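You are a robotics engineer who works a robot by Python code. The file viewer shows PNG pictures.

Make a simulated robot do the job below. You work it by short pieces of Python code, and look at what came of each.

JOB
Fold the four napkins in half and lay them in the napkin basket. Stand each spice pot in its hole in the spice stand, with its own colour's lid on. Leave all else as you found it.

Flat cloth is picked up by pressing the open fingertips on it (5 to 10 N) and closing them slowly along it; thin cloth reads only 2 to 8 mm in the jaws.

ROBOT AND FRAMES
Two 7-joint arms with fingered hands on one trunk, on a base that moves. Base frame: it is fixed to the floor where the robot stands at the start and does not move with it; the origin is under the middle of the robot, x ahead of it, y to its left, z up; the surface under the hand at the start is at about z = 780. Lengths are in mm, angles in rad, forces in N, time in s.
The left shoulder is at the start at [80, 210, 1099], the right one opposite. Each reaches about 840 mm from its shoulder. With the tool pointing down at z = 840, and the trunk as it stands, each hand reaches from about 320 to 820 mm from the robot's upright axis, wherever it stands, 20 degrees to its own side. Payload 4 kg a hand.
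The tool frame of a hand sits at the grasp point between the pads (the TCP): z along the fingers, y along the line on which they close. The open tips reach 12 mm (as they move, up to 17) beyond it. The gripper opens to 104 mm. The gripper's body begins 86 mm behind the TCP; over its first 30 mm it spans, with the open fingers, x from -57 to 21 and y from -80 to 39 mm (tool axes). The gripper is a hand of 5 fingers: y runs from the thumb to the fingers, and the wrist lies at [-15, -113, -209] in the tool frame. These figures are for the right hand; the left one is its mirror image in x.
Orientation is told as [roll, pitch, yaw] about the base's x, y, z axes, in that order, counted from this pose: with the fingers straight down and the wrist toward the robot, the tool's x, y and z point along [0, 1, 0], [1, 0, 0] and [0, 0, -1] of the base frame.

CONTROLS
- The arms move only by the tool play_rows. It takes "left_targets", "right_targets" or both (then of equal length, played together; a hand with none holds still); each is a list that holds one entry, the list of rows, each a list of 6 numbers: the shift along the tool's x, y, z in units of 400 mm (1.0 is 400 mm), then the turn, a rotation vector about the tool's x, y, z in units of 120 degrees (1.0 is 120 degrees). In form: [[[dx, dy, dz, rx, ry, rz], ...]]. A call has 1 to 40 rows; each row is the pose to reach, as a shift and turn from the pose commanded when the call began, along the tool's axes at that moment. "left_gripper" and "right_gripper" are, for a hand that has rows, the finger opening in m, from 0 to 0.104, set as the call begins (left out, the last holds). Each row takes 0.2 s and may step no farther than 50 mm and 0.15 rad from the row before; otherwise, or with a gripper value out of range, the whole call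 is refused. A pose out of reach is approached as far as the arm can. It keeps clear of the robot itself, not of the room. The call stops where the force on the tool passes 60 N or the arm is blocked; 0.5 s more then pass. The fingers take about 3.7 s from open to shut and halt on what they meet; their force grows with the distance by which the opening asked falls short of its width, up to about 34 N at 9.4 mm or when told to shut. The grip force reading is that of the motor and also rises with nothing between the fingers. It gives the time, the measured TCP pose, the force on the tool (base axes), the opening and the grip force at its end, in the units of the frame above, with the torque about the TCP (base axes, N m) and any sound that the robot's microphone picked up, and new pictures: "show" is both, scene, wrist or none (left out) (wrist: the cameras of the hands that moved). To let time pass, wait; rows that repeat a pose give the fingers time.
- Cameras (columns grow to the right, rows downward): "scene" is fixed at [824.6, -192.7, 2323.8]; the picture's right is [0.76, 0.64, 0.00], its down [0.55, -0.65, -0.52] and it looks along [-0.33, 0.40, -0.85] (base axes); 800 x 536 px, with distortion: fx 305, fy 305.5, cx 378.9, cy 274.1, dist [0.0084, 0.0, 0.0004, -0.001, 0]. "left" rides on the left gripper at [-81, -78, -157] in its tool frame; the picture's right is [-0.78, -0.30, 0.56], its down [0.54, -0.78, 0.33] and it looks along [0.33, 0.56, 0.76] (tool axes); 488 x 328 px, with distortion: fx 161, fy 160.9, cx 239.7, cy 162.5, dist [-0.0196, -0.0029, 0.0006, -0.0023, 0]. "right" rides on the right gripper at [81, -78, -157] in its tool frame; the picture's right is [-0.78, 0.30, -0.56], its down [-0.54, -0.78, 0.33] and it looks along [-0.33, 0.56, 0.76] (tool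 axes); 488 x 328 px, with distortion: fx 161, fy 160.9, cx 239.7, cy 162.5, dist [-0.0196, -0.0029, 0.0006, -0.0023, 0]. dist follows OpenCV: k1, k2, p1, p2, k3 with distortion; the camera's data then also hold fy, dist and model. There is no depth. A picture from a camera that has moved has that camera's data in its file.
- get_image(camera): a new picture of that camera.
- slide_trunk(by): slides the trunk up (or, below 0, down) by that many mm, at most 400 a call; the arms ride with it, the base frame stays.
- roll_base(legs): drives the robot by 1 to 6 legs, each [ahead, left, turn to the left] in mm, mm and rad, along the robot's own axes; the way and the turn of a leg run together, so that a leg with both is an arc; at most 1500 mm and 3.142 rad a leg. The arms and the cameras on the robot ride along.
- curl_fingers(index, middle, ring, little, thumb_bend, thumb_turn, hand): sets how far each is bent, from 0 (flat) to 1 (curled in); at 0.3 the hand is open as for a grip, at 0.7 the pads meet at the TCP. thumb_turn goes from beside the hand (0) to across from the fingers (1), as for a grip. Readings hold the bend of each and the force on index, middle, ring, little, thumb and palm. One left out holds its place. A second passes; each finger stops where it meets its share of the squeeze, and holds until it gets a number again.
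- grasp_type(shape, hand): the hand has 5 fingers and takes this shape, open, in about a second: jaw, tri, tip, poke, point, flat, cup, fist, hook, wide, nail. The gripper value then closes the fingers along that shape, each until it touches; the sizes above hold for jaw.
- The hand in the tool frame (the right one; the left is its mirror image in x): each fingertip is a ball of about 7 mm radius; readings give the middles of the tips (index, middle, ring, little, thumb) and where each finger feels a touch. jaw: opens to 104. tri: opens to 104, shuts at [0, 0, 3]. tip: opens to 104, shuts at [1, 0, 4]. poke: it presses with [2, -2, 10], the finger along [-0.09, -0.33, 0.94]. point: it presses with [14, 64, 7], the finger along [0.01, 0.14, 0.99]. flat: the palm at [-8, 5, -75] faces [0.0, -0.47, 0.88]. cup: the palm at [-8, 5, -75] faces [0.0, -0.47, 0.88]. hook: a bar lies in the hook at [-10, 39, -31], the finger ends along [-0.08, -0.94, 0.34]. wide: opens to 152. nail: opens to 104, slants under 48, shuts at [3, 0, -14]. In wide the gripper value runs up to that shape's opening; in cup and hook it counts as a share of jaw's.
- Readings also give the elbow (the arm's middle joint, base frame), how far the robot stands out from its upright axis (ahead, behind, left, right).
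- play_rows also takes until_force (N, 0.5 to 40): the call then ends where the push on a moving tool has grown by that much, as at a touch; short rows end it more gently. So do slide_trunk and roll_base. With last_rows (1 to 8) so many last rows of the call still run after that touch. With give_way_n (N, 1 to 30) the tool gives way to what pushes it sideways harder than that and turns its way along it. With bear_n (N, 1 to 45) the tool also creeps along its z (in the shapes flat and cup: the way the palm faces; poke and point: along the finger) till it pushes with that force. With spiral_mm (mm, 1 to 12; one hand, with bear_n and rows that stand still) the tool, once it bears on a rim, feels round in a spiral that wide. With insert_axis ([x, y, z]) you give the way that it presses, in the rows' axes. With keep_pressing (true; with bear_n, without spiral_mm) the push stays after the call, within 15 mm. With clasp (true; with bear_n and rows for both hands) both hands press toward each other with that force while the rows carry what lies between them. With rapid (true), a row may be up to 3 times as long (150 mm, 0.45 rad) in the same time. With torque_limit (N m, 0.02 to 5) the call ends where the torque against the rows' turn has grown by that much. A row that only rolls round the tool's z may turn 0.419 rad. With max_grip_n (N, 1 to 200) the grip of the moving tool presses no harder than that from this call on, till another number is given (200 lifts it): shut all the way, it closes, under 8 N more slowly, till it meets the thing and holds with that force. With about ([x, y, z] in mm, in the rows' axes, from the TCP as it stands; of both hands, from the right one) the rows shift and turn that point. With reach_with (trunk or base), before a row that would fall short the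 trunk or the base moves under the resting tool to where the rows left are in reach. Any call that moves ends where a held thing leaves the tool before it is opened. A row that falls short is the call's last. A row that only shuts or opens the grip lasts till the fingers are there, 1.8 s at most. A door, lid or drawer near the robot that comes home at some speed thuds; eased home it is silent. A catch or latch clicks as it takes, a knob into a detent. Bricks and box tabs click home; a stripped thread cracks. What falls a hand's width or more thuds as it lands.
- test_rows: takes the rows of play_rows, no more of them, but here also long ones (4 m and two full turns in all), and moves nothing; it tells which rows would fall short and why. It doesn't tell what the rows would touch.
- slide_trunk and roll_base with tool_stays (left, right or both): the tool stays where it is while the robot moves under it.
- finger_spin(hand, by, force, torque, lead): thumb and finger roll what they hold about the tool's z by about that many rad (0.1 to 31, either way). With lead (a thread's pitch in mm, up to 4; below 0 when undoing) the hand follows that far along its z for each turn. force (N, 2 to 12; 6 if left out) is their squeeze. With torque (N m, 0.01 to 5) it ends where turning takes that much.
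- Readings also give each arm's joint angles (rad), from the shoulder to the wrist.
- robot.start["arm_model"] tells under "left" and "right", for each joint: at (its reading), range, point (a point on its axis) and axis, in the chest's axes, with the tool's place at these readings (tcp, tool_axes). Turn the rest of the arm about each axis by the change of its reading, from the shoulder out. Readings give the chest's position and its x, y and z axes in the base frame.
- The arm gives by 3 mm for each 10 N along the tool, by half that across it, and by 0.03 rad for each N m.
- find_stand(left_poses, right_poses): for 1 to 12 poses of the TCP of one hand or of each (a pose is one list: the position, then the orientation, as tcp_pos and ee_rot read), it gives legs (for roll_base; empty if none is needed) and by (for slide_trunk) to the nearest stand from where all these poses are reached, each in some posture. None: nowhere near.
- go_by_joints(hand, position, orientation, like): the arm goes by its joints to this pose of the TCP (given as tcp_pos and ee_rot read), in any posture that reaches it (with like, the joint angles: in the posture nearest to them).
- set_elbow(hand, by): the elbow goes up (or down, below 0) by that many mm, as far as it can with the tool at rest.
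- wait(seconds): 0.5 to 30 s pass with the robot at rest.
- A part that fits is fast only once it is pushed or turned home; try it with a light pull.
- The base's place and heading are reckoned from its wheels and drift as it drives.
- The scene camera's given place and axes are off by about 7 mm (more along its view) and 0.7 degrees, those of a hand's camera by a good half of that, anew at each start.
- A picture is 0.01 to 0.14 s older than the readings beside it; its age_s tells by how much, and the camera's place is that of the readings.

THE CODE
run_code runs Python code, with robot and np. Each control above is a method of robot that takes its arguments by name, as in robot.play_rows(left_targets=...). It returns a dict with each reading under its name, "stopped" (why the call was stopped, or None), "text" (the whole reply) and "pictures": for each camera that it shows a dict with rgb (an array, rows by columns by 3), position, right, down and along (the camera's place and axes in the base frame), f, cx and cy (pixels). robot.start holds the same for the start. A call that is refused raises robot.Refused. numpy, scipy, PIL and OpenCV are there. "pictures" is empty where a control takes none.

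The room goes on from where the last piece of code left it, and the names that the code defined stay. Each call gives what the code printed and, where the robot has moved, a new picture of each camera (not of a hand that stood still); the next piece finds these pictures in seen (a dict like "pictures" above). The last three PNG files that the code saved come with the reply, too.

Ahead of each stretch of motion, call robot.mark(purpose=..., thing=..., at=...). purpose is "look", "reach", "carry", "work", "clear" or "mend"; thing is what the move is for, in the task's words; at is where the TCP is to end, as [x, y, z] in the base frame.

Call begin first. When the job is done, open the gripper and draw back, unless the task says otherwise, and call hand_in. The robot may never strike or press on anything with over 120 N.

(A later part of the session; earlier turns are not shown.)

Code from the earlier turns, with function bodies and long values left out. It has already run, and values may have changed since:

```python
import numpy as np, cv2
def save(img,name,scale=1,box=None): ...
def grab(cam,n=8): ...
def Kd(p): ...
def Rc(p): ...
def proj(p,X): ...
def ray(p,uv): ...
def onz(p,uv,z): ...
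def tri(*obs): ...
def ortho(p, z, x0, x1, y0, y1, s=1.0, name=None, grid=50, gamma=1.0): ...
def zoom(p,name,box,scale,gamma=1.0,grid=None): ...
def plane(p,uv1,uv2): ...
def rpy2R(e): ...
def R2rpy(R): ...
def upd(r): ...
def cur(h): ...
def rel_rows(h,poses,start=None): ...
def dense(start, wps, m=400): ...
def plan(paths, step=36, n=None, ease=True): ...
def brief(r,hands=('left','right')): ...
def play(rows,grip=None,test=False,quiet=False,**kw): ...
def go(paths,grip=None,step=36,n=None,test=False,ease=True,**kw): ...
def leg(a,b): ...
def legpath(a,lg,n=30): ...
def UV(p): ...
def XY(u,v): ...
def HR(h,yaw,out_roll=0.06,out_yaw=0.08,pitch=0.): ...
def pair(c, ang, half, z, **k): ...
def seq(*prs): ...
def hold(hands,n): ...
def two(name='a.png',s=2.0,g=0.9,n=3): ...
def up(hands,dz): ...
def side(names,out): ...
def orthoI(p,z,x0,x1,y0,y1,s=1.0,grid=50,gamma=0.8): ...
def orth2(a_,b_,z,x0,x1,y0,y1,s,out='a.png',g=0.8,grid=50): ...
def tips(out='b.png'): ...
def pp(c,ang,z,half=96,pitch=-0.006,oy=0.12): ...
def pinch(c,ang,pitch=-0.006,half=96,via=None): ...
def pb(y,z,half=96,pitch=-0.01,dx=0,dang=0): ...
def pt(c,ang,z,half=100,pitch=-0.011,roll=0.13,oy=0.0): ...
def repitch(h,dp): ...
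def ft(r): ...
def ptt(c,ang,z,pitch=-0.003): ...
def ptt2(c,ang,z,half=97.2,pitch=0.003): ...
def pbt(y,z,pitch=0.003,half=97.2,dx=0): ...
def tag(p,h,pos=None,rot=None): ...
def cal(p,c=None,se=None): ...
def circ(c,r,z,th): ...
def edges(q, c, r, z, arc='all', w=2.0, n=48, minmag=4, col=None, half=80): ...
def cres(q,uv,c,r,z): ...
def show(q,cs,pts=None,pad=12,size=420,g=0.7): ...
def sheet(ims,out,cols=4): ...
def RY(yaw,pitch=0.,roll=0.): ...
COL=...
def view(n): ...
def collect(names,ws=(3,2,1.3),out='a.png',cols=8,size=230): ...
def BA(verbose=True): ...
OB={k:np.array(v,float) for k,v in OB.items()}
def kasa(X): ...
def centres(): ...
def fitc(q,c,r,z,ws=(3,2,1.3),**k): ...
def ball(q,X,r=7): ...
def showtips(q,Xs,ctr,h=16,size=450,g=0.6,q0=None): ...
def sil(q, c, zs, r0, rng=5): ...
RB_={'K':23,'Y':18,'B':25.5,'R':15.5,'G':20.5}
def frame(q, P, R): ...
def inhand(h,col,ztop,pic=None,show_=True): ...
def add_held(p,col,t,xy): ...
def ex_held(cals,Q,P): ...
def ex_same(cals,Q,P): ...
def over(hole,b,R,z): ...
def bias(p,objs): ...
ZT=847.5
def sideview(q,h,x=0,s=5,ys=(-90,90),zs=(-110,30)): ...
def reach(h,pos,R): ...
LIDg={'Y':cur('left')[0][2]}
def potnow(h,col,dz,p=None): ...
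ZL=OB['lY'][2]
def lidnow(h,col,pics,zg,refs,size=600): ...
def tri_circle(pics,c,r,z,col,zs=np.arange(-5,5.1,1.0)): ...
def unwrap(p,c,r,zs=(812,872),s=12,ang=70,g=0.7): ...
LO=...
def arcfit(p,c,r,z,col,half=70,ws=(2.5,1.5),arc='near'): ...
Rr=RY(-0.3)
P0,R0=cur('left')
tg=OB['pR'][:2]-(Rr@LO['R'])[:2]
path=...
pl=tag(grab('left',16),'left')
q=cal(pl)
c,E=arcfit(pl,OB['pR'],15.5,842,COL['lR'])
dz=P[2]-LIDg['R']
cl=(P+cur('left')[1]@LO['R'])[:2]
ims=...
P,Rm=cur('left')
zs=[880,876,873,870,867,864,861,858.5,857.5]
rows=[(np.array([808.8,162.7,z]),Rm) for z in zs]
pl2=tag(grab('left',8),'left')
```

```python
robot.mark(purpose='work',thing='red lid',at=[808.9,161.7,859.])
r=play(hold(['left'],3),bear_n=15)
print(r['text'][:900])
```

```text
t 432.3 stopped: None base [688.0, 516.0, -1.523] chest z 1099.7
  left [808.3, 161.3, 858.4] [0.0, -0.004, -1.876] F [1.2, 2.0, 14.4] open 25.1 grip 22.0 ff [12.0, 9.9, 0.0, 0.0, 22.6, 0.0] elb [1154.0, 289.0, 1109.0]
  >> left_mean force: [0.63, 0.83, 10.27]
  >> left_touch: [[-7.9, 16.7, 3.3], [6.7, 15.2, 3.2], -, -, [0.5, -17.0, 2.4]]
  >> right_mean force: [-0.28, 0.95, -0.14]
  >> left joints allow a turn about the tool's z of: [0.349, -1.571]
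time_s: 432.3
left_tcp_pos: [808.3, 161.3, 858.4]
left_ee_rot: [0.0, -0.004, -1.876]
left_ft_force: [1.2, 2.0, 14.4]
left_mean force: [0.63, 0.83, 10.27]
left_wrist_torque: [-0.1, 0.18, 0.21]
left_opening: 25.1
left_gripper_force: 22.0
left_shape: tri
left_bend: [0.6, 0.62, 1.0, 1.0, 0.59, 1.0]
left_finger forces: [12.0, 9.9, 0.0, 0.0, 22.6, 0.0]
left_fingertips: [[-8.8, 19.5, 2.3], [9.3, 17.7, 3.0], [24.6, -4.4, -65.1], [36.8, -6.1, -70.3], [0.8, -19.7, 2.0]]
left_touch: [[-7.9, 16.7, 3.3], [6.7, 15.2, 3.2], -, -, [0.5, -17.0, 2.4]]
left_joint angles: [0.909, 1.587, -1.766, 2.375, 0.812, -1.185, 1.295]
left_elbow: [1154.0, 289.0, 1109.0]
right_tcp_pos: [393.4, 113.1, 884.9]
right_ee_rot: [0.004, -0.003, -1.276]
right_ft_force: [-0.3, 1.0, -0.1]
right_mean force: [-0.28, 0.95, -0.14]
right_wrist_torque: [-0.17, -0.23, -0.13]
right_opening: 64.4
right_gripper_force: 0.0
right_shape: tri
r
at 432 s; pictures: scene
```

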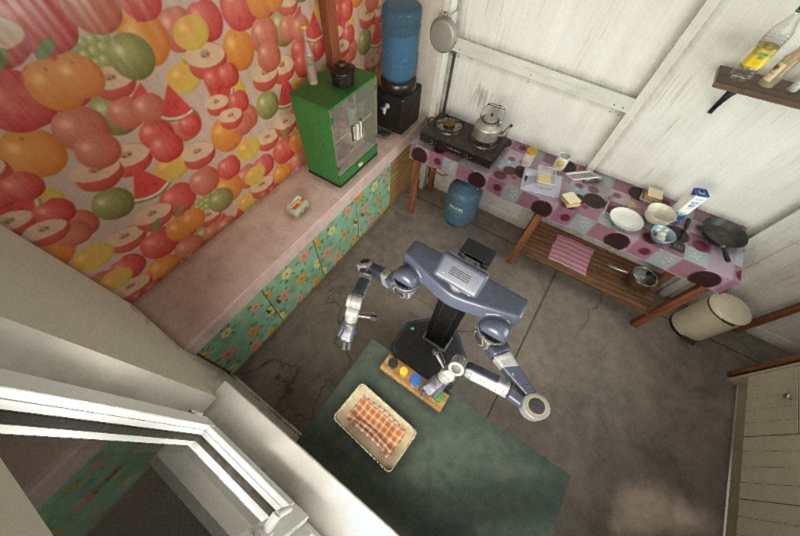

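```python
P,Rm=cur('left')
robot.mark(purpose='clear',thing='red lid',at=[float(P[0]),float(P[1]),910.])
r=play({'left':[(P+[0,0,3],Rm),(P+[0,0,5],Rm)]})
P,Rm=cur('left')
rows=[(P,Rm)]*3+[(P+[0,0,d],Rm) for d in (2,8,20,36,50)]
r=play({'left':rows},grip={'left':48})
pl3=tag(grab('left',16),'left')
zoom(pl3,'b.png',(190,60,420,280),4.5,0.7)
```

```text
t 433.0 stopped: None base [688.0, 516.0, -1.523] chest z 1099.3
  left [808.2, 161.7, 859.5] [0.0, 0.002, -1.875] F [-0.3, 0.4, 1.8] open 24.8 grip 22.2 ff [11.9, 9.4, 0.0, 0.0, 20.7, 0.0] elb [1154.0, 289.0, 1109.0]
  >> left_touch: [[-8.1, 16.7, 2.4], [6.5, 14.9, 2.9], -, -, [0.4, -15.9, 2.2]]
  >> left joints allow a turn about the tool's z of: [0.524, -1.571]
t 435.8 stopped: None base [688.0, 516.0, -1.523] chest z 1100.4
  left [809.1, 162.1, 908.8] [0.0, 0.002, -1.876] F [-0.3, -0.4, -1.8] open 48.4 grip 0.0 ff [0.1, 0.0, 0.0, 0.1, 0.1, 0.0] elb [1156.0, 297.0, 1143.0]
  >> left joints allow a turn about the tool's z of: [4.014, -1.745]
at 436 s; pictures: scene, left, b.png
```

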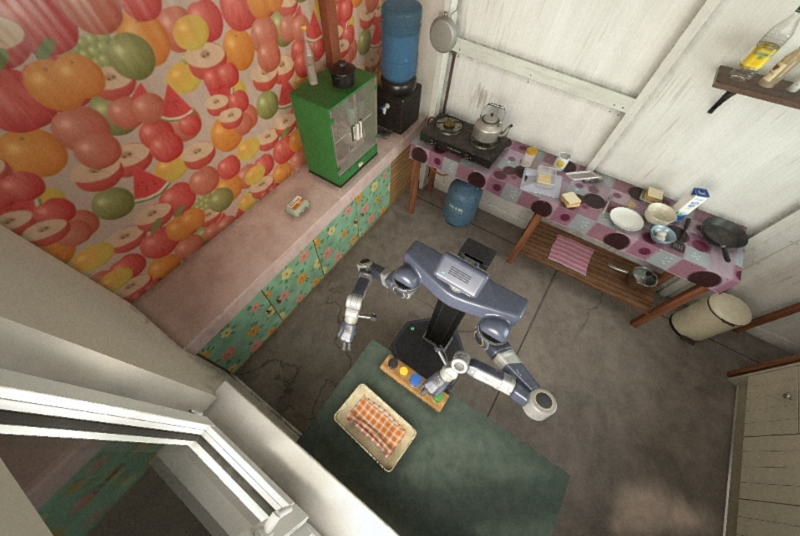

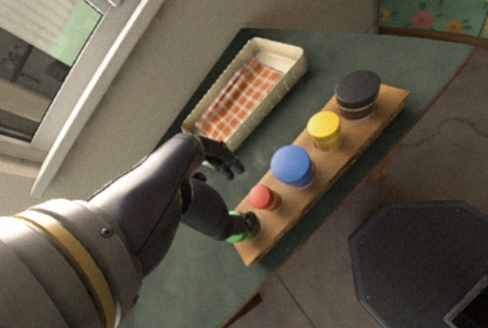

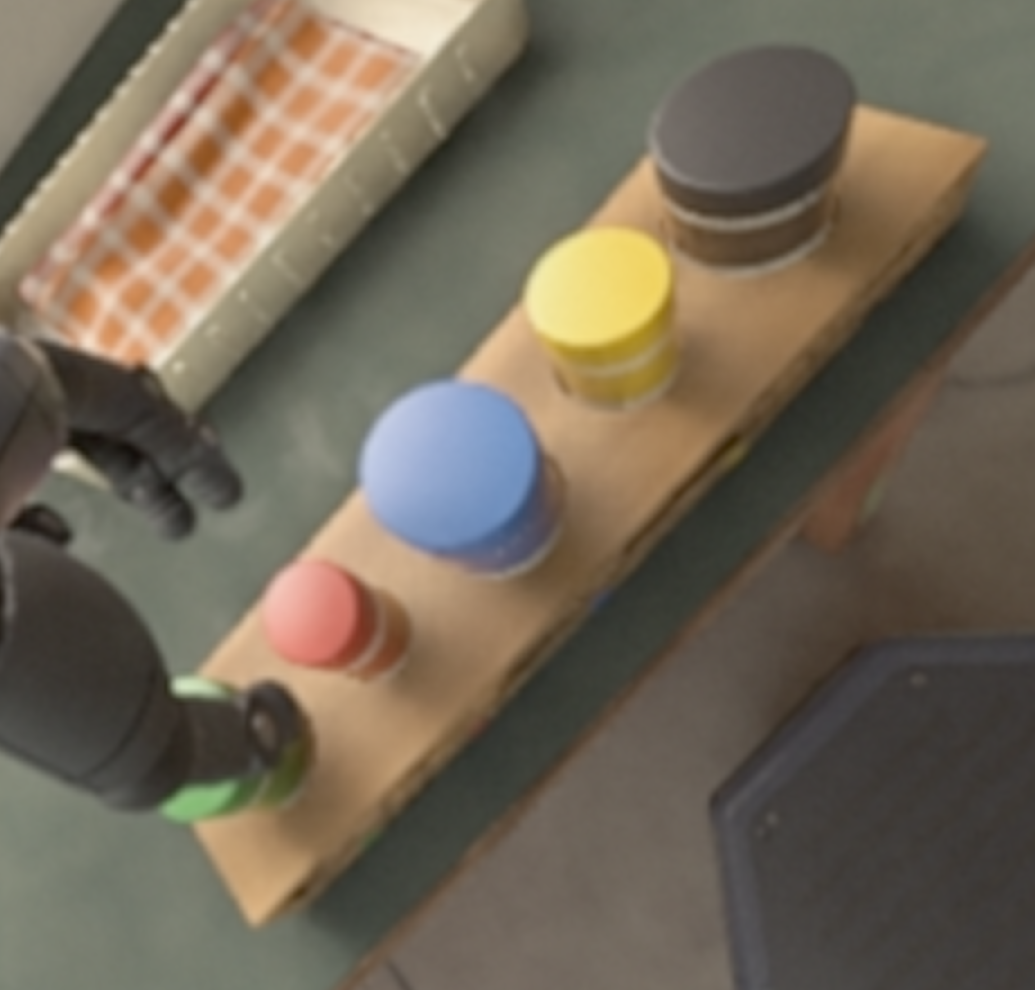

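```python
robot.mark(purpose='clear',thing='spice stand',at=[975.,150.,950.])
P,Rm=cur('left')
r=go({'left':[(P+[25,-2,22],Rm),(np.array([975.,150.,950.]),RY(-0.3))]},grip={'left':70},step=34)
pf=tag(grab('left',16),'left'); pr=tag(grab('right',16),'right'); ps=grab('scene',16)
zoom(pf,'a.png',(170,20,400,220),4.8,0.7)
zoom(pr,'b.png',(60,0,330,230),4.2,0.7)
zoom(ps,'c.png',(310,335,470,480),7,0.8)
```

```text
t 438.2 stopped: None base [688.0, 516.0, -1.523] chest z 1098.7
  left [974.9, 150.7, 949.3] [-0.002, 0.002, -1.866] F [-1.7, 0.7, 0.3] open 67.5 grip 0.1 ff [0.0, 0.1, 0.1, 0.0, 0.0, 0.0] elb [1194.0, 496.0, 1104.0]
  >> left joints allow a turn about the tool's z of: [2.443, -0.524]
at 438 s; pictures: scene, left, a.png, b.png, c.png
```

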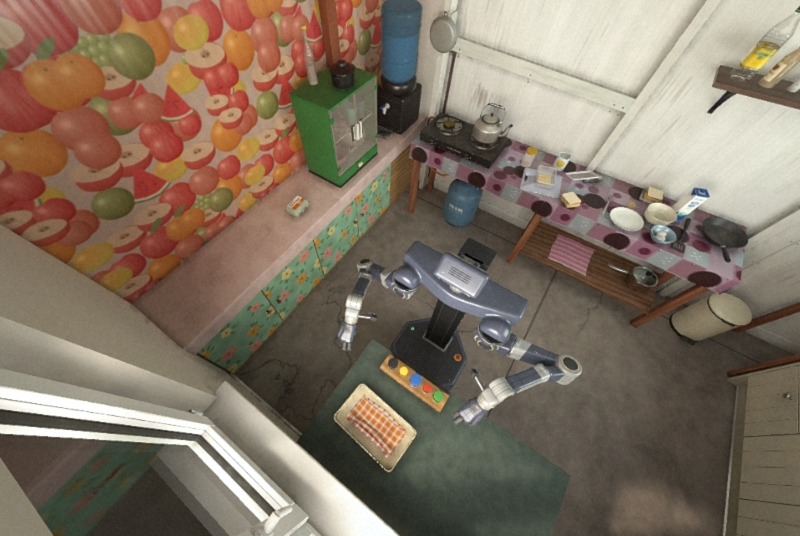

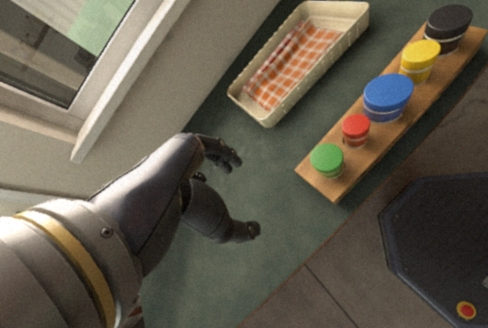

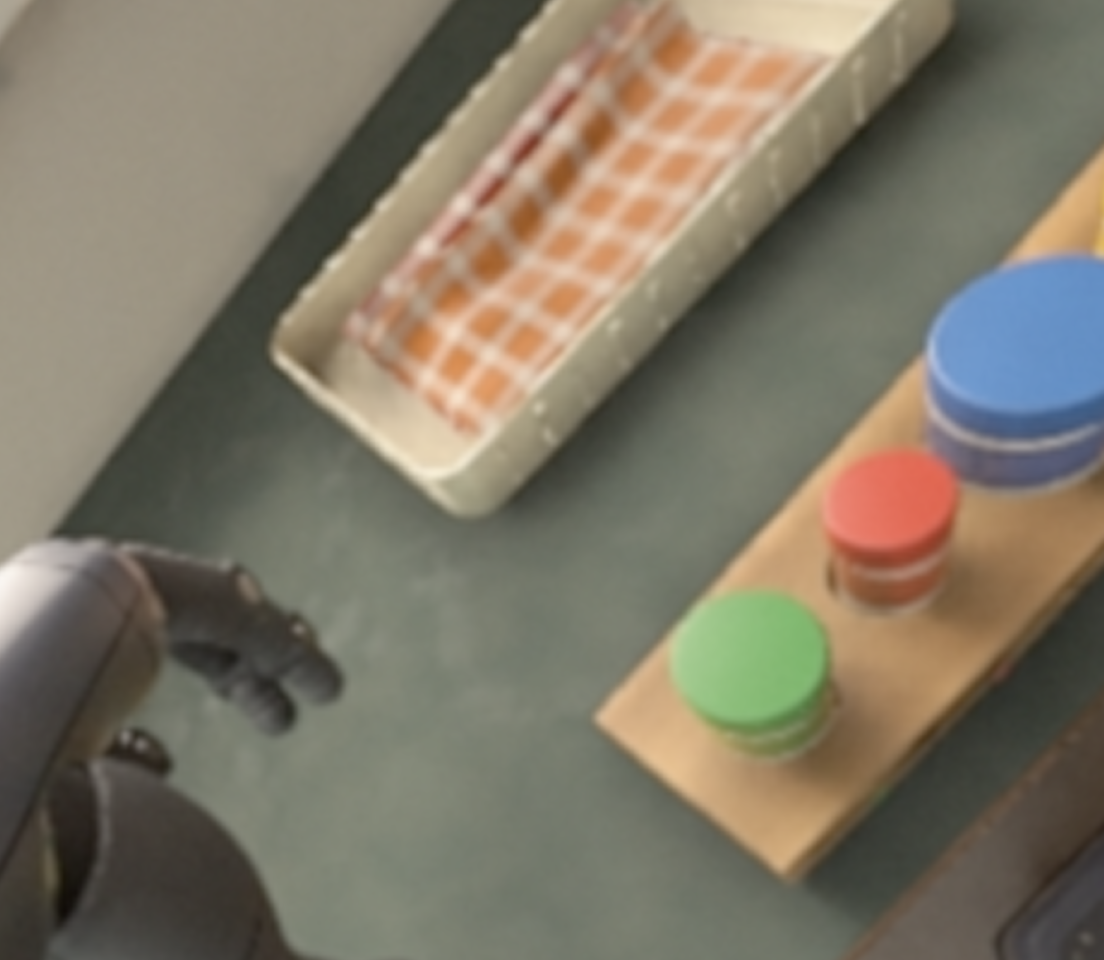

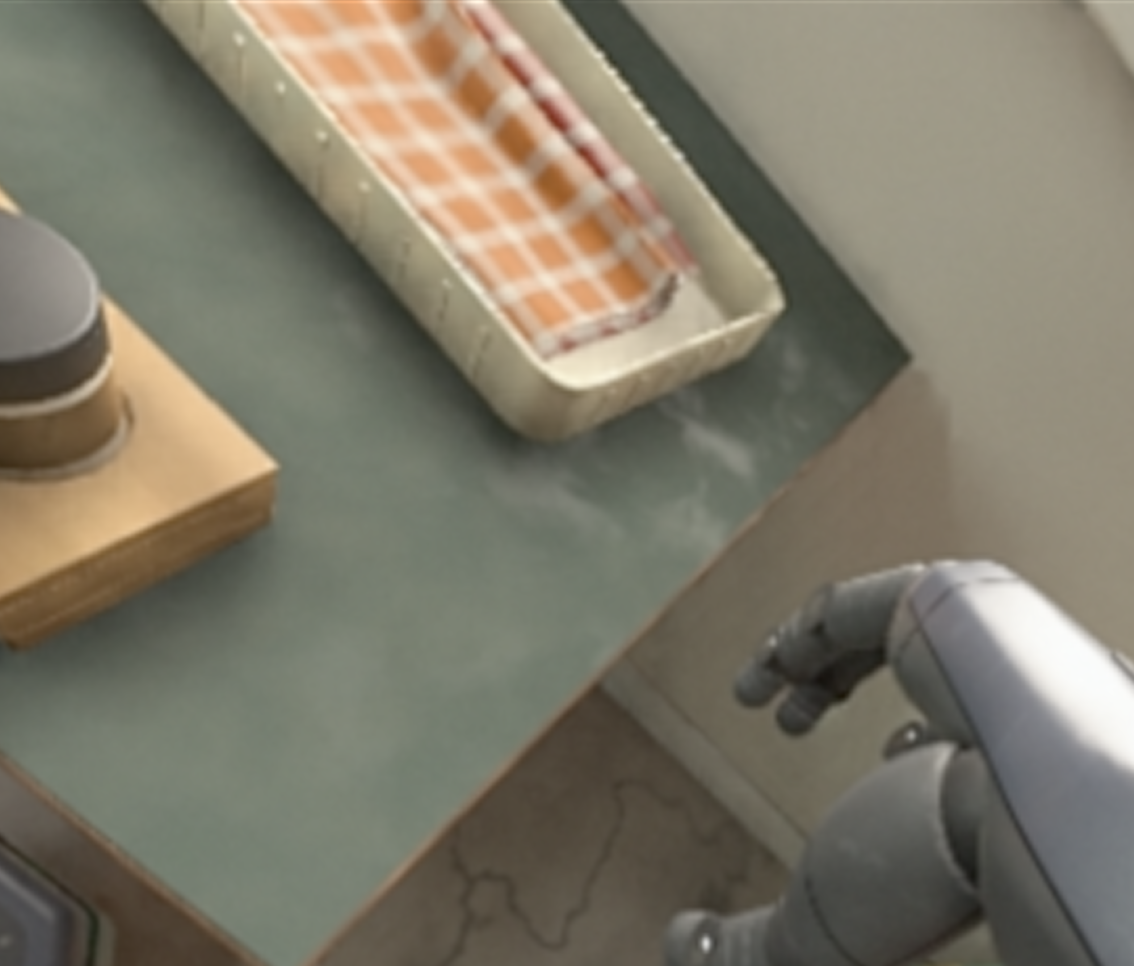

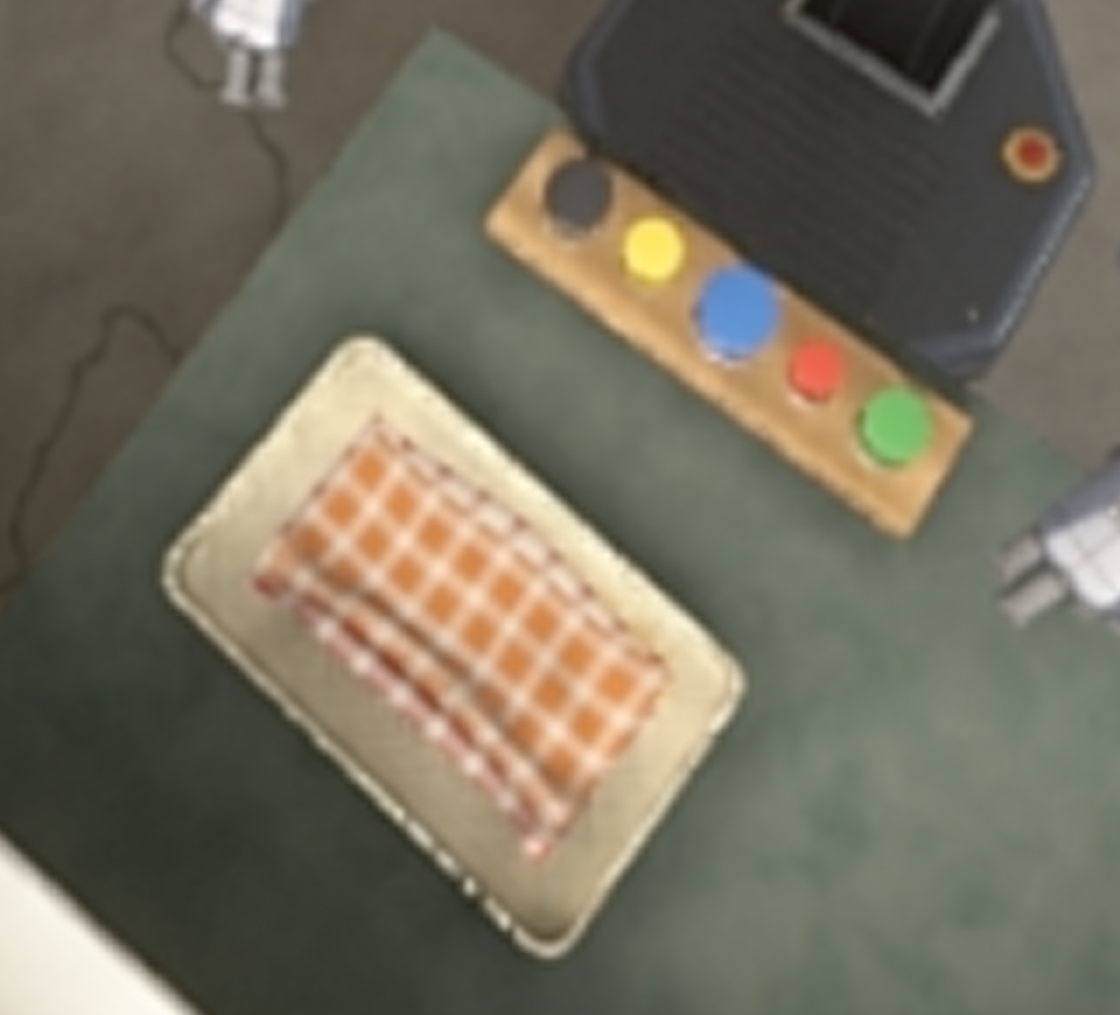

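```python
zoom(pf,'a.png',(290,0,488,205),5,0.7)
zoom(pr,'b.png',(0,0,160,170),6.5,0.7)
for k in 'KYBRG':
    q=cal(pf)
    c2,r2,E,e=fitc(q,OB['p'+k][:2],OB['l'+k][3],863.2,ws=(3,2,1.3),col=COL['l'+k],minmag=3); print(k,c2.round(1),'vs hole',(c2-OB['h'+k][:2]).round(1),'r',round(r2,1),'own r',round(OB['l'+k][3],1),round(e,2))
```

```text
K [619.3 156.5] vs hole [4.4 1.5] r 22.4 own r 23.7 0.09
Y [677.8 157. ] vs hole [-0.5  0.2] r 19.5 own r 19.6 0.27
B [744.8 159.6] vs hole [0.5 1. ] r 26.9 own r 26.8 0.14
R [806.9 161. ] vs hole [-0.7  0.2] r 16.7 own r 16.7 0.13
G [867.5 162.9] vs hole [1.5 0.3] r 21.7 own r 21.8 0.4
at 438 s; pictures: a.png, b.png
```

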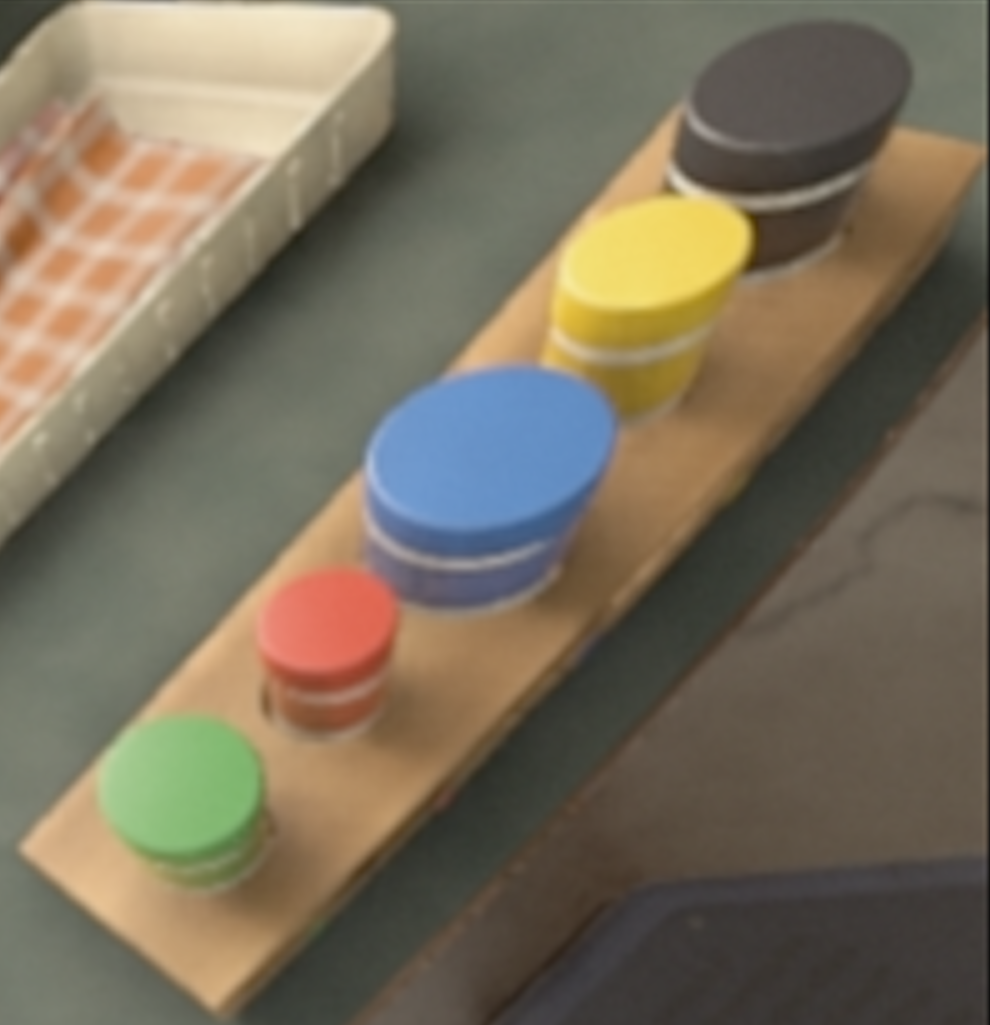

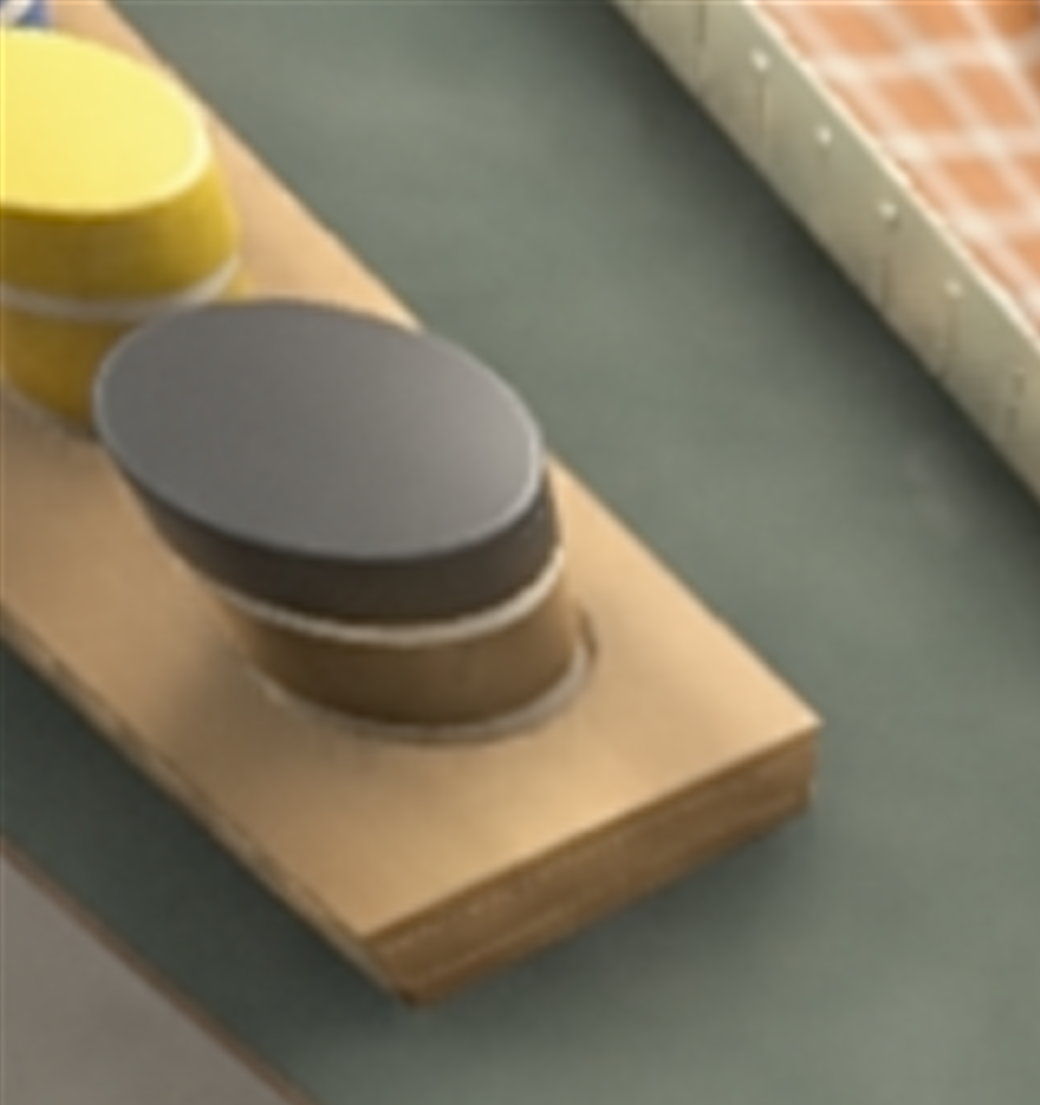

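Request:
hand_in()

```text
Handed in.
```

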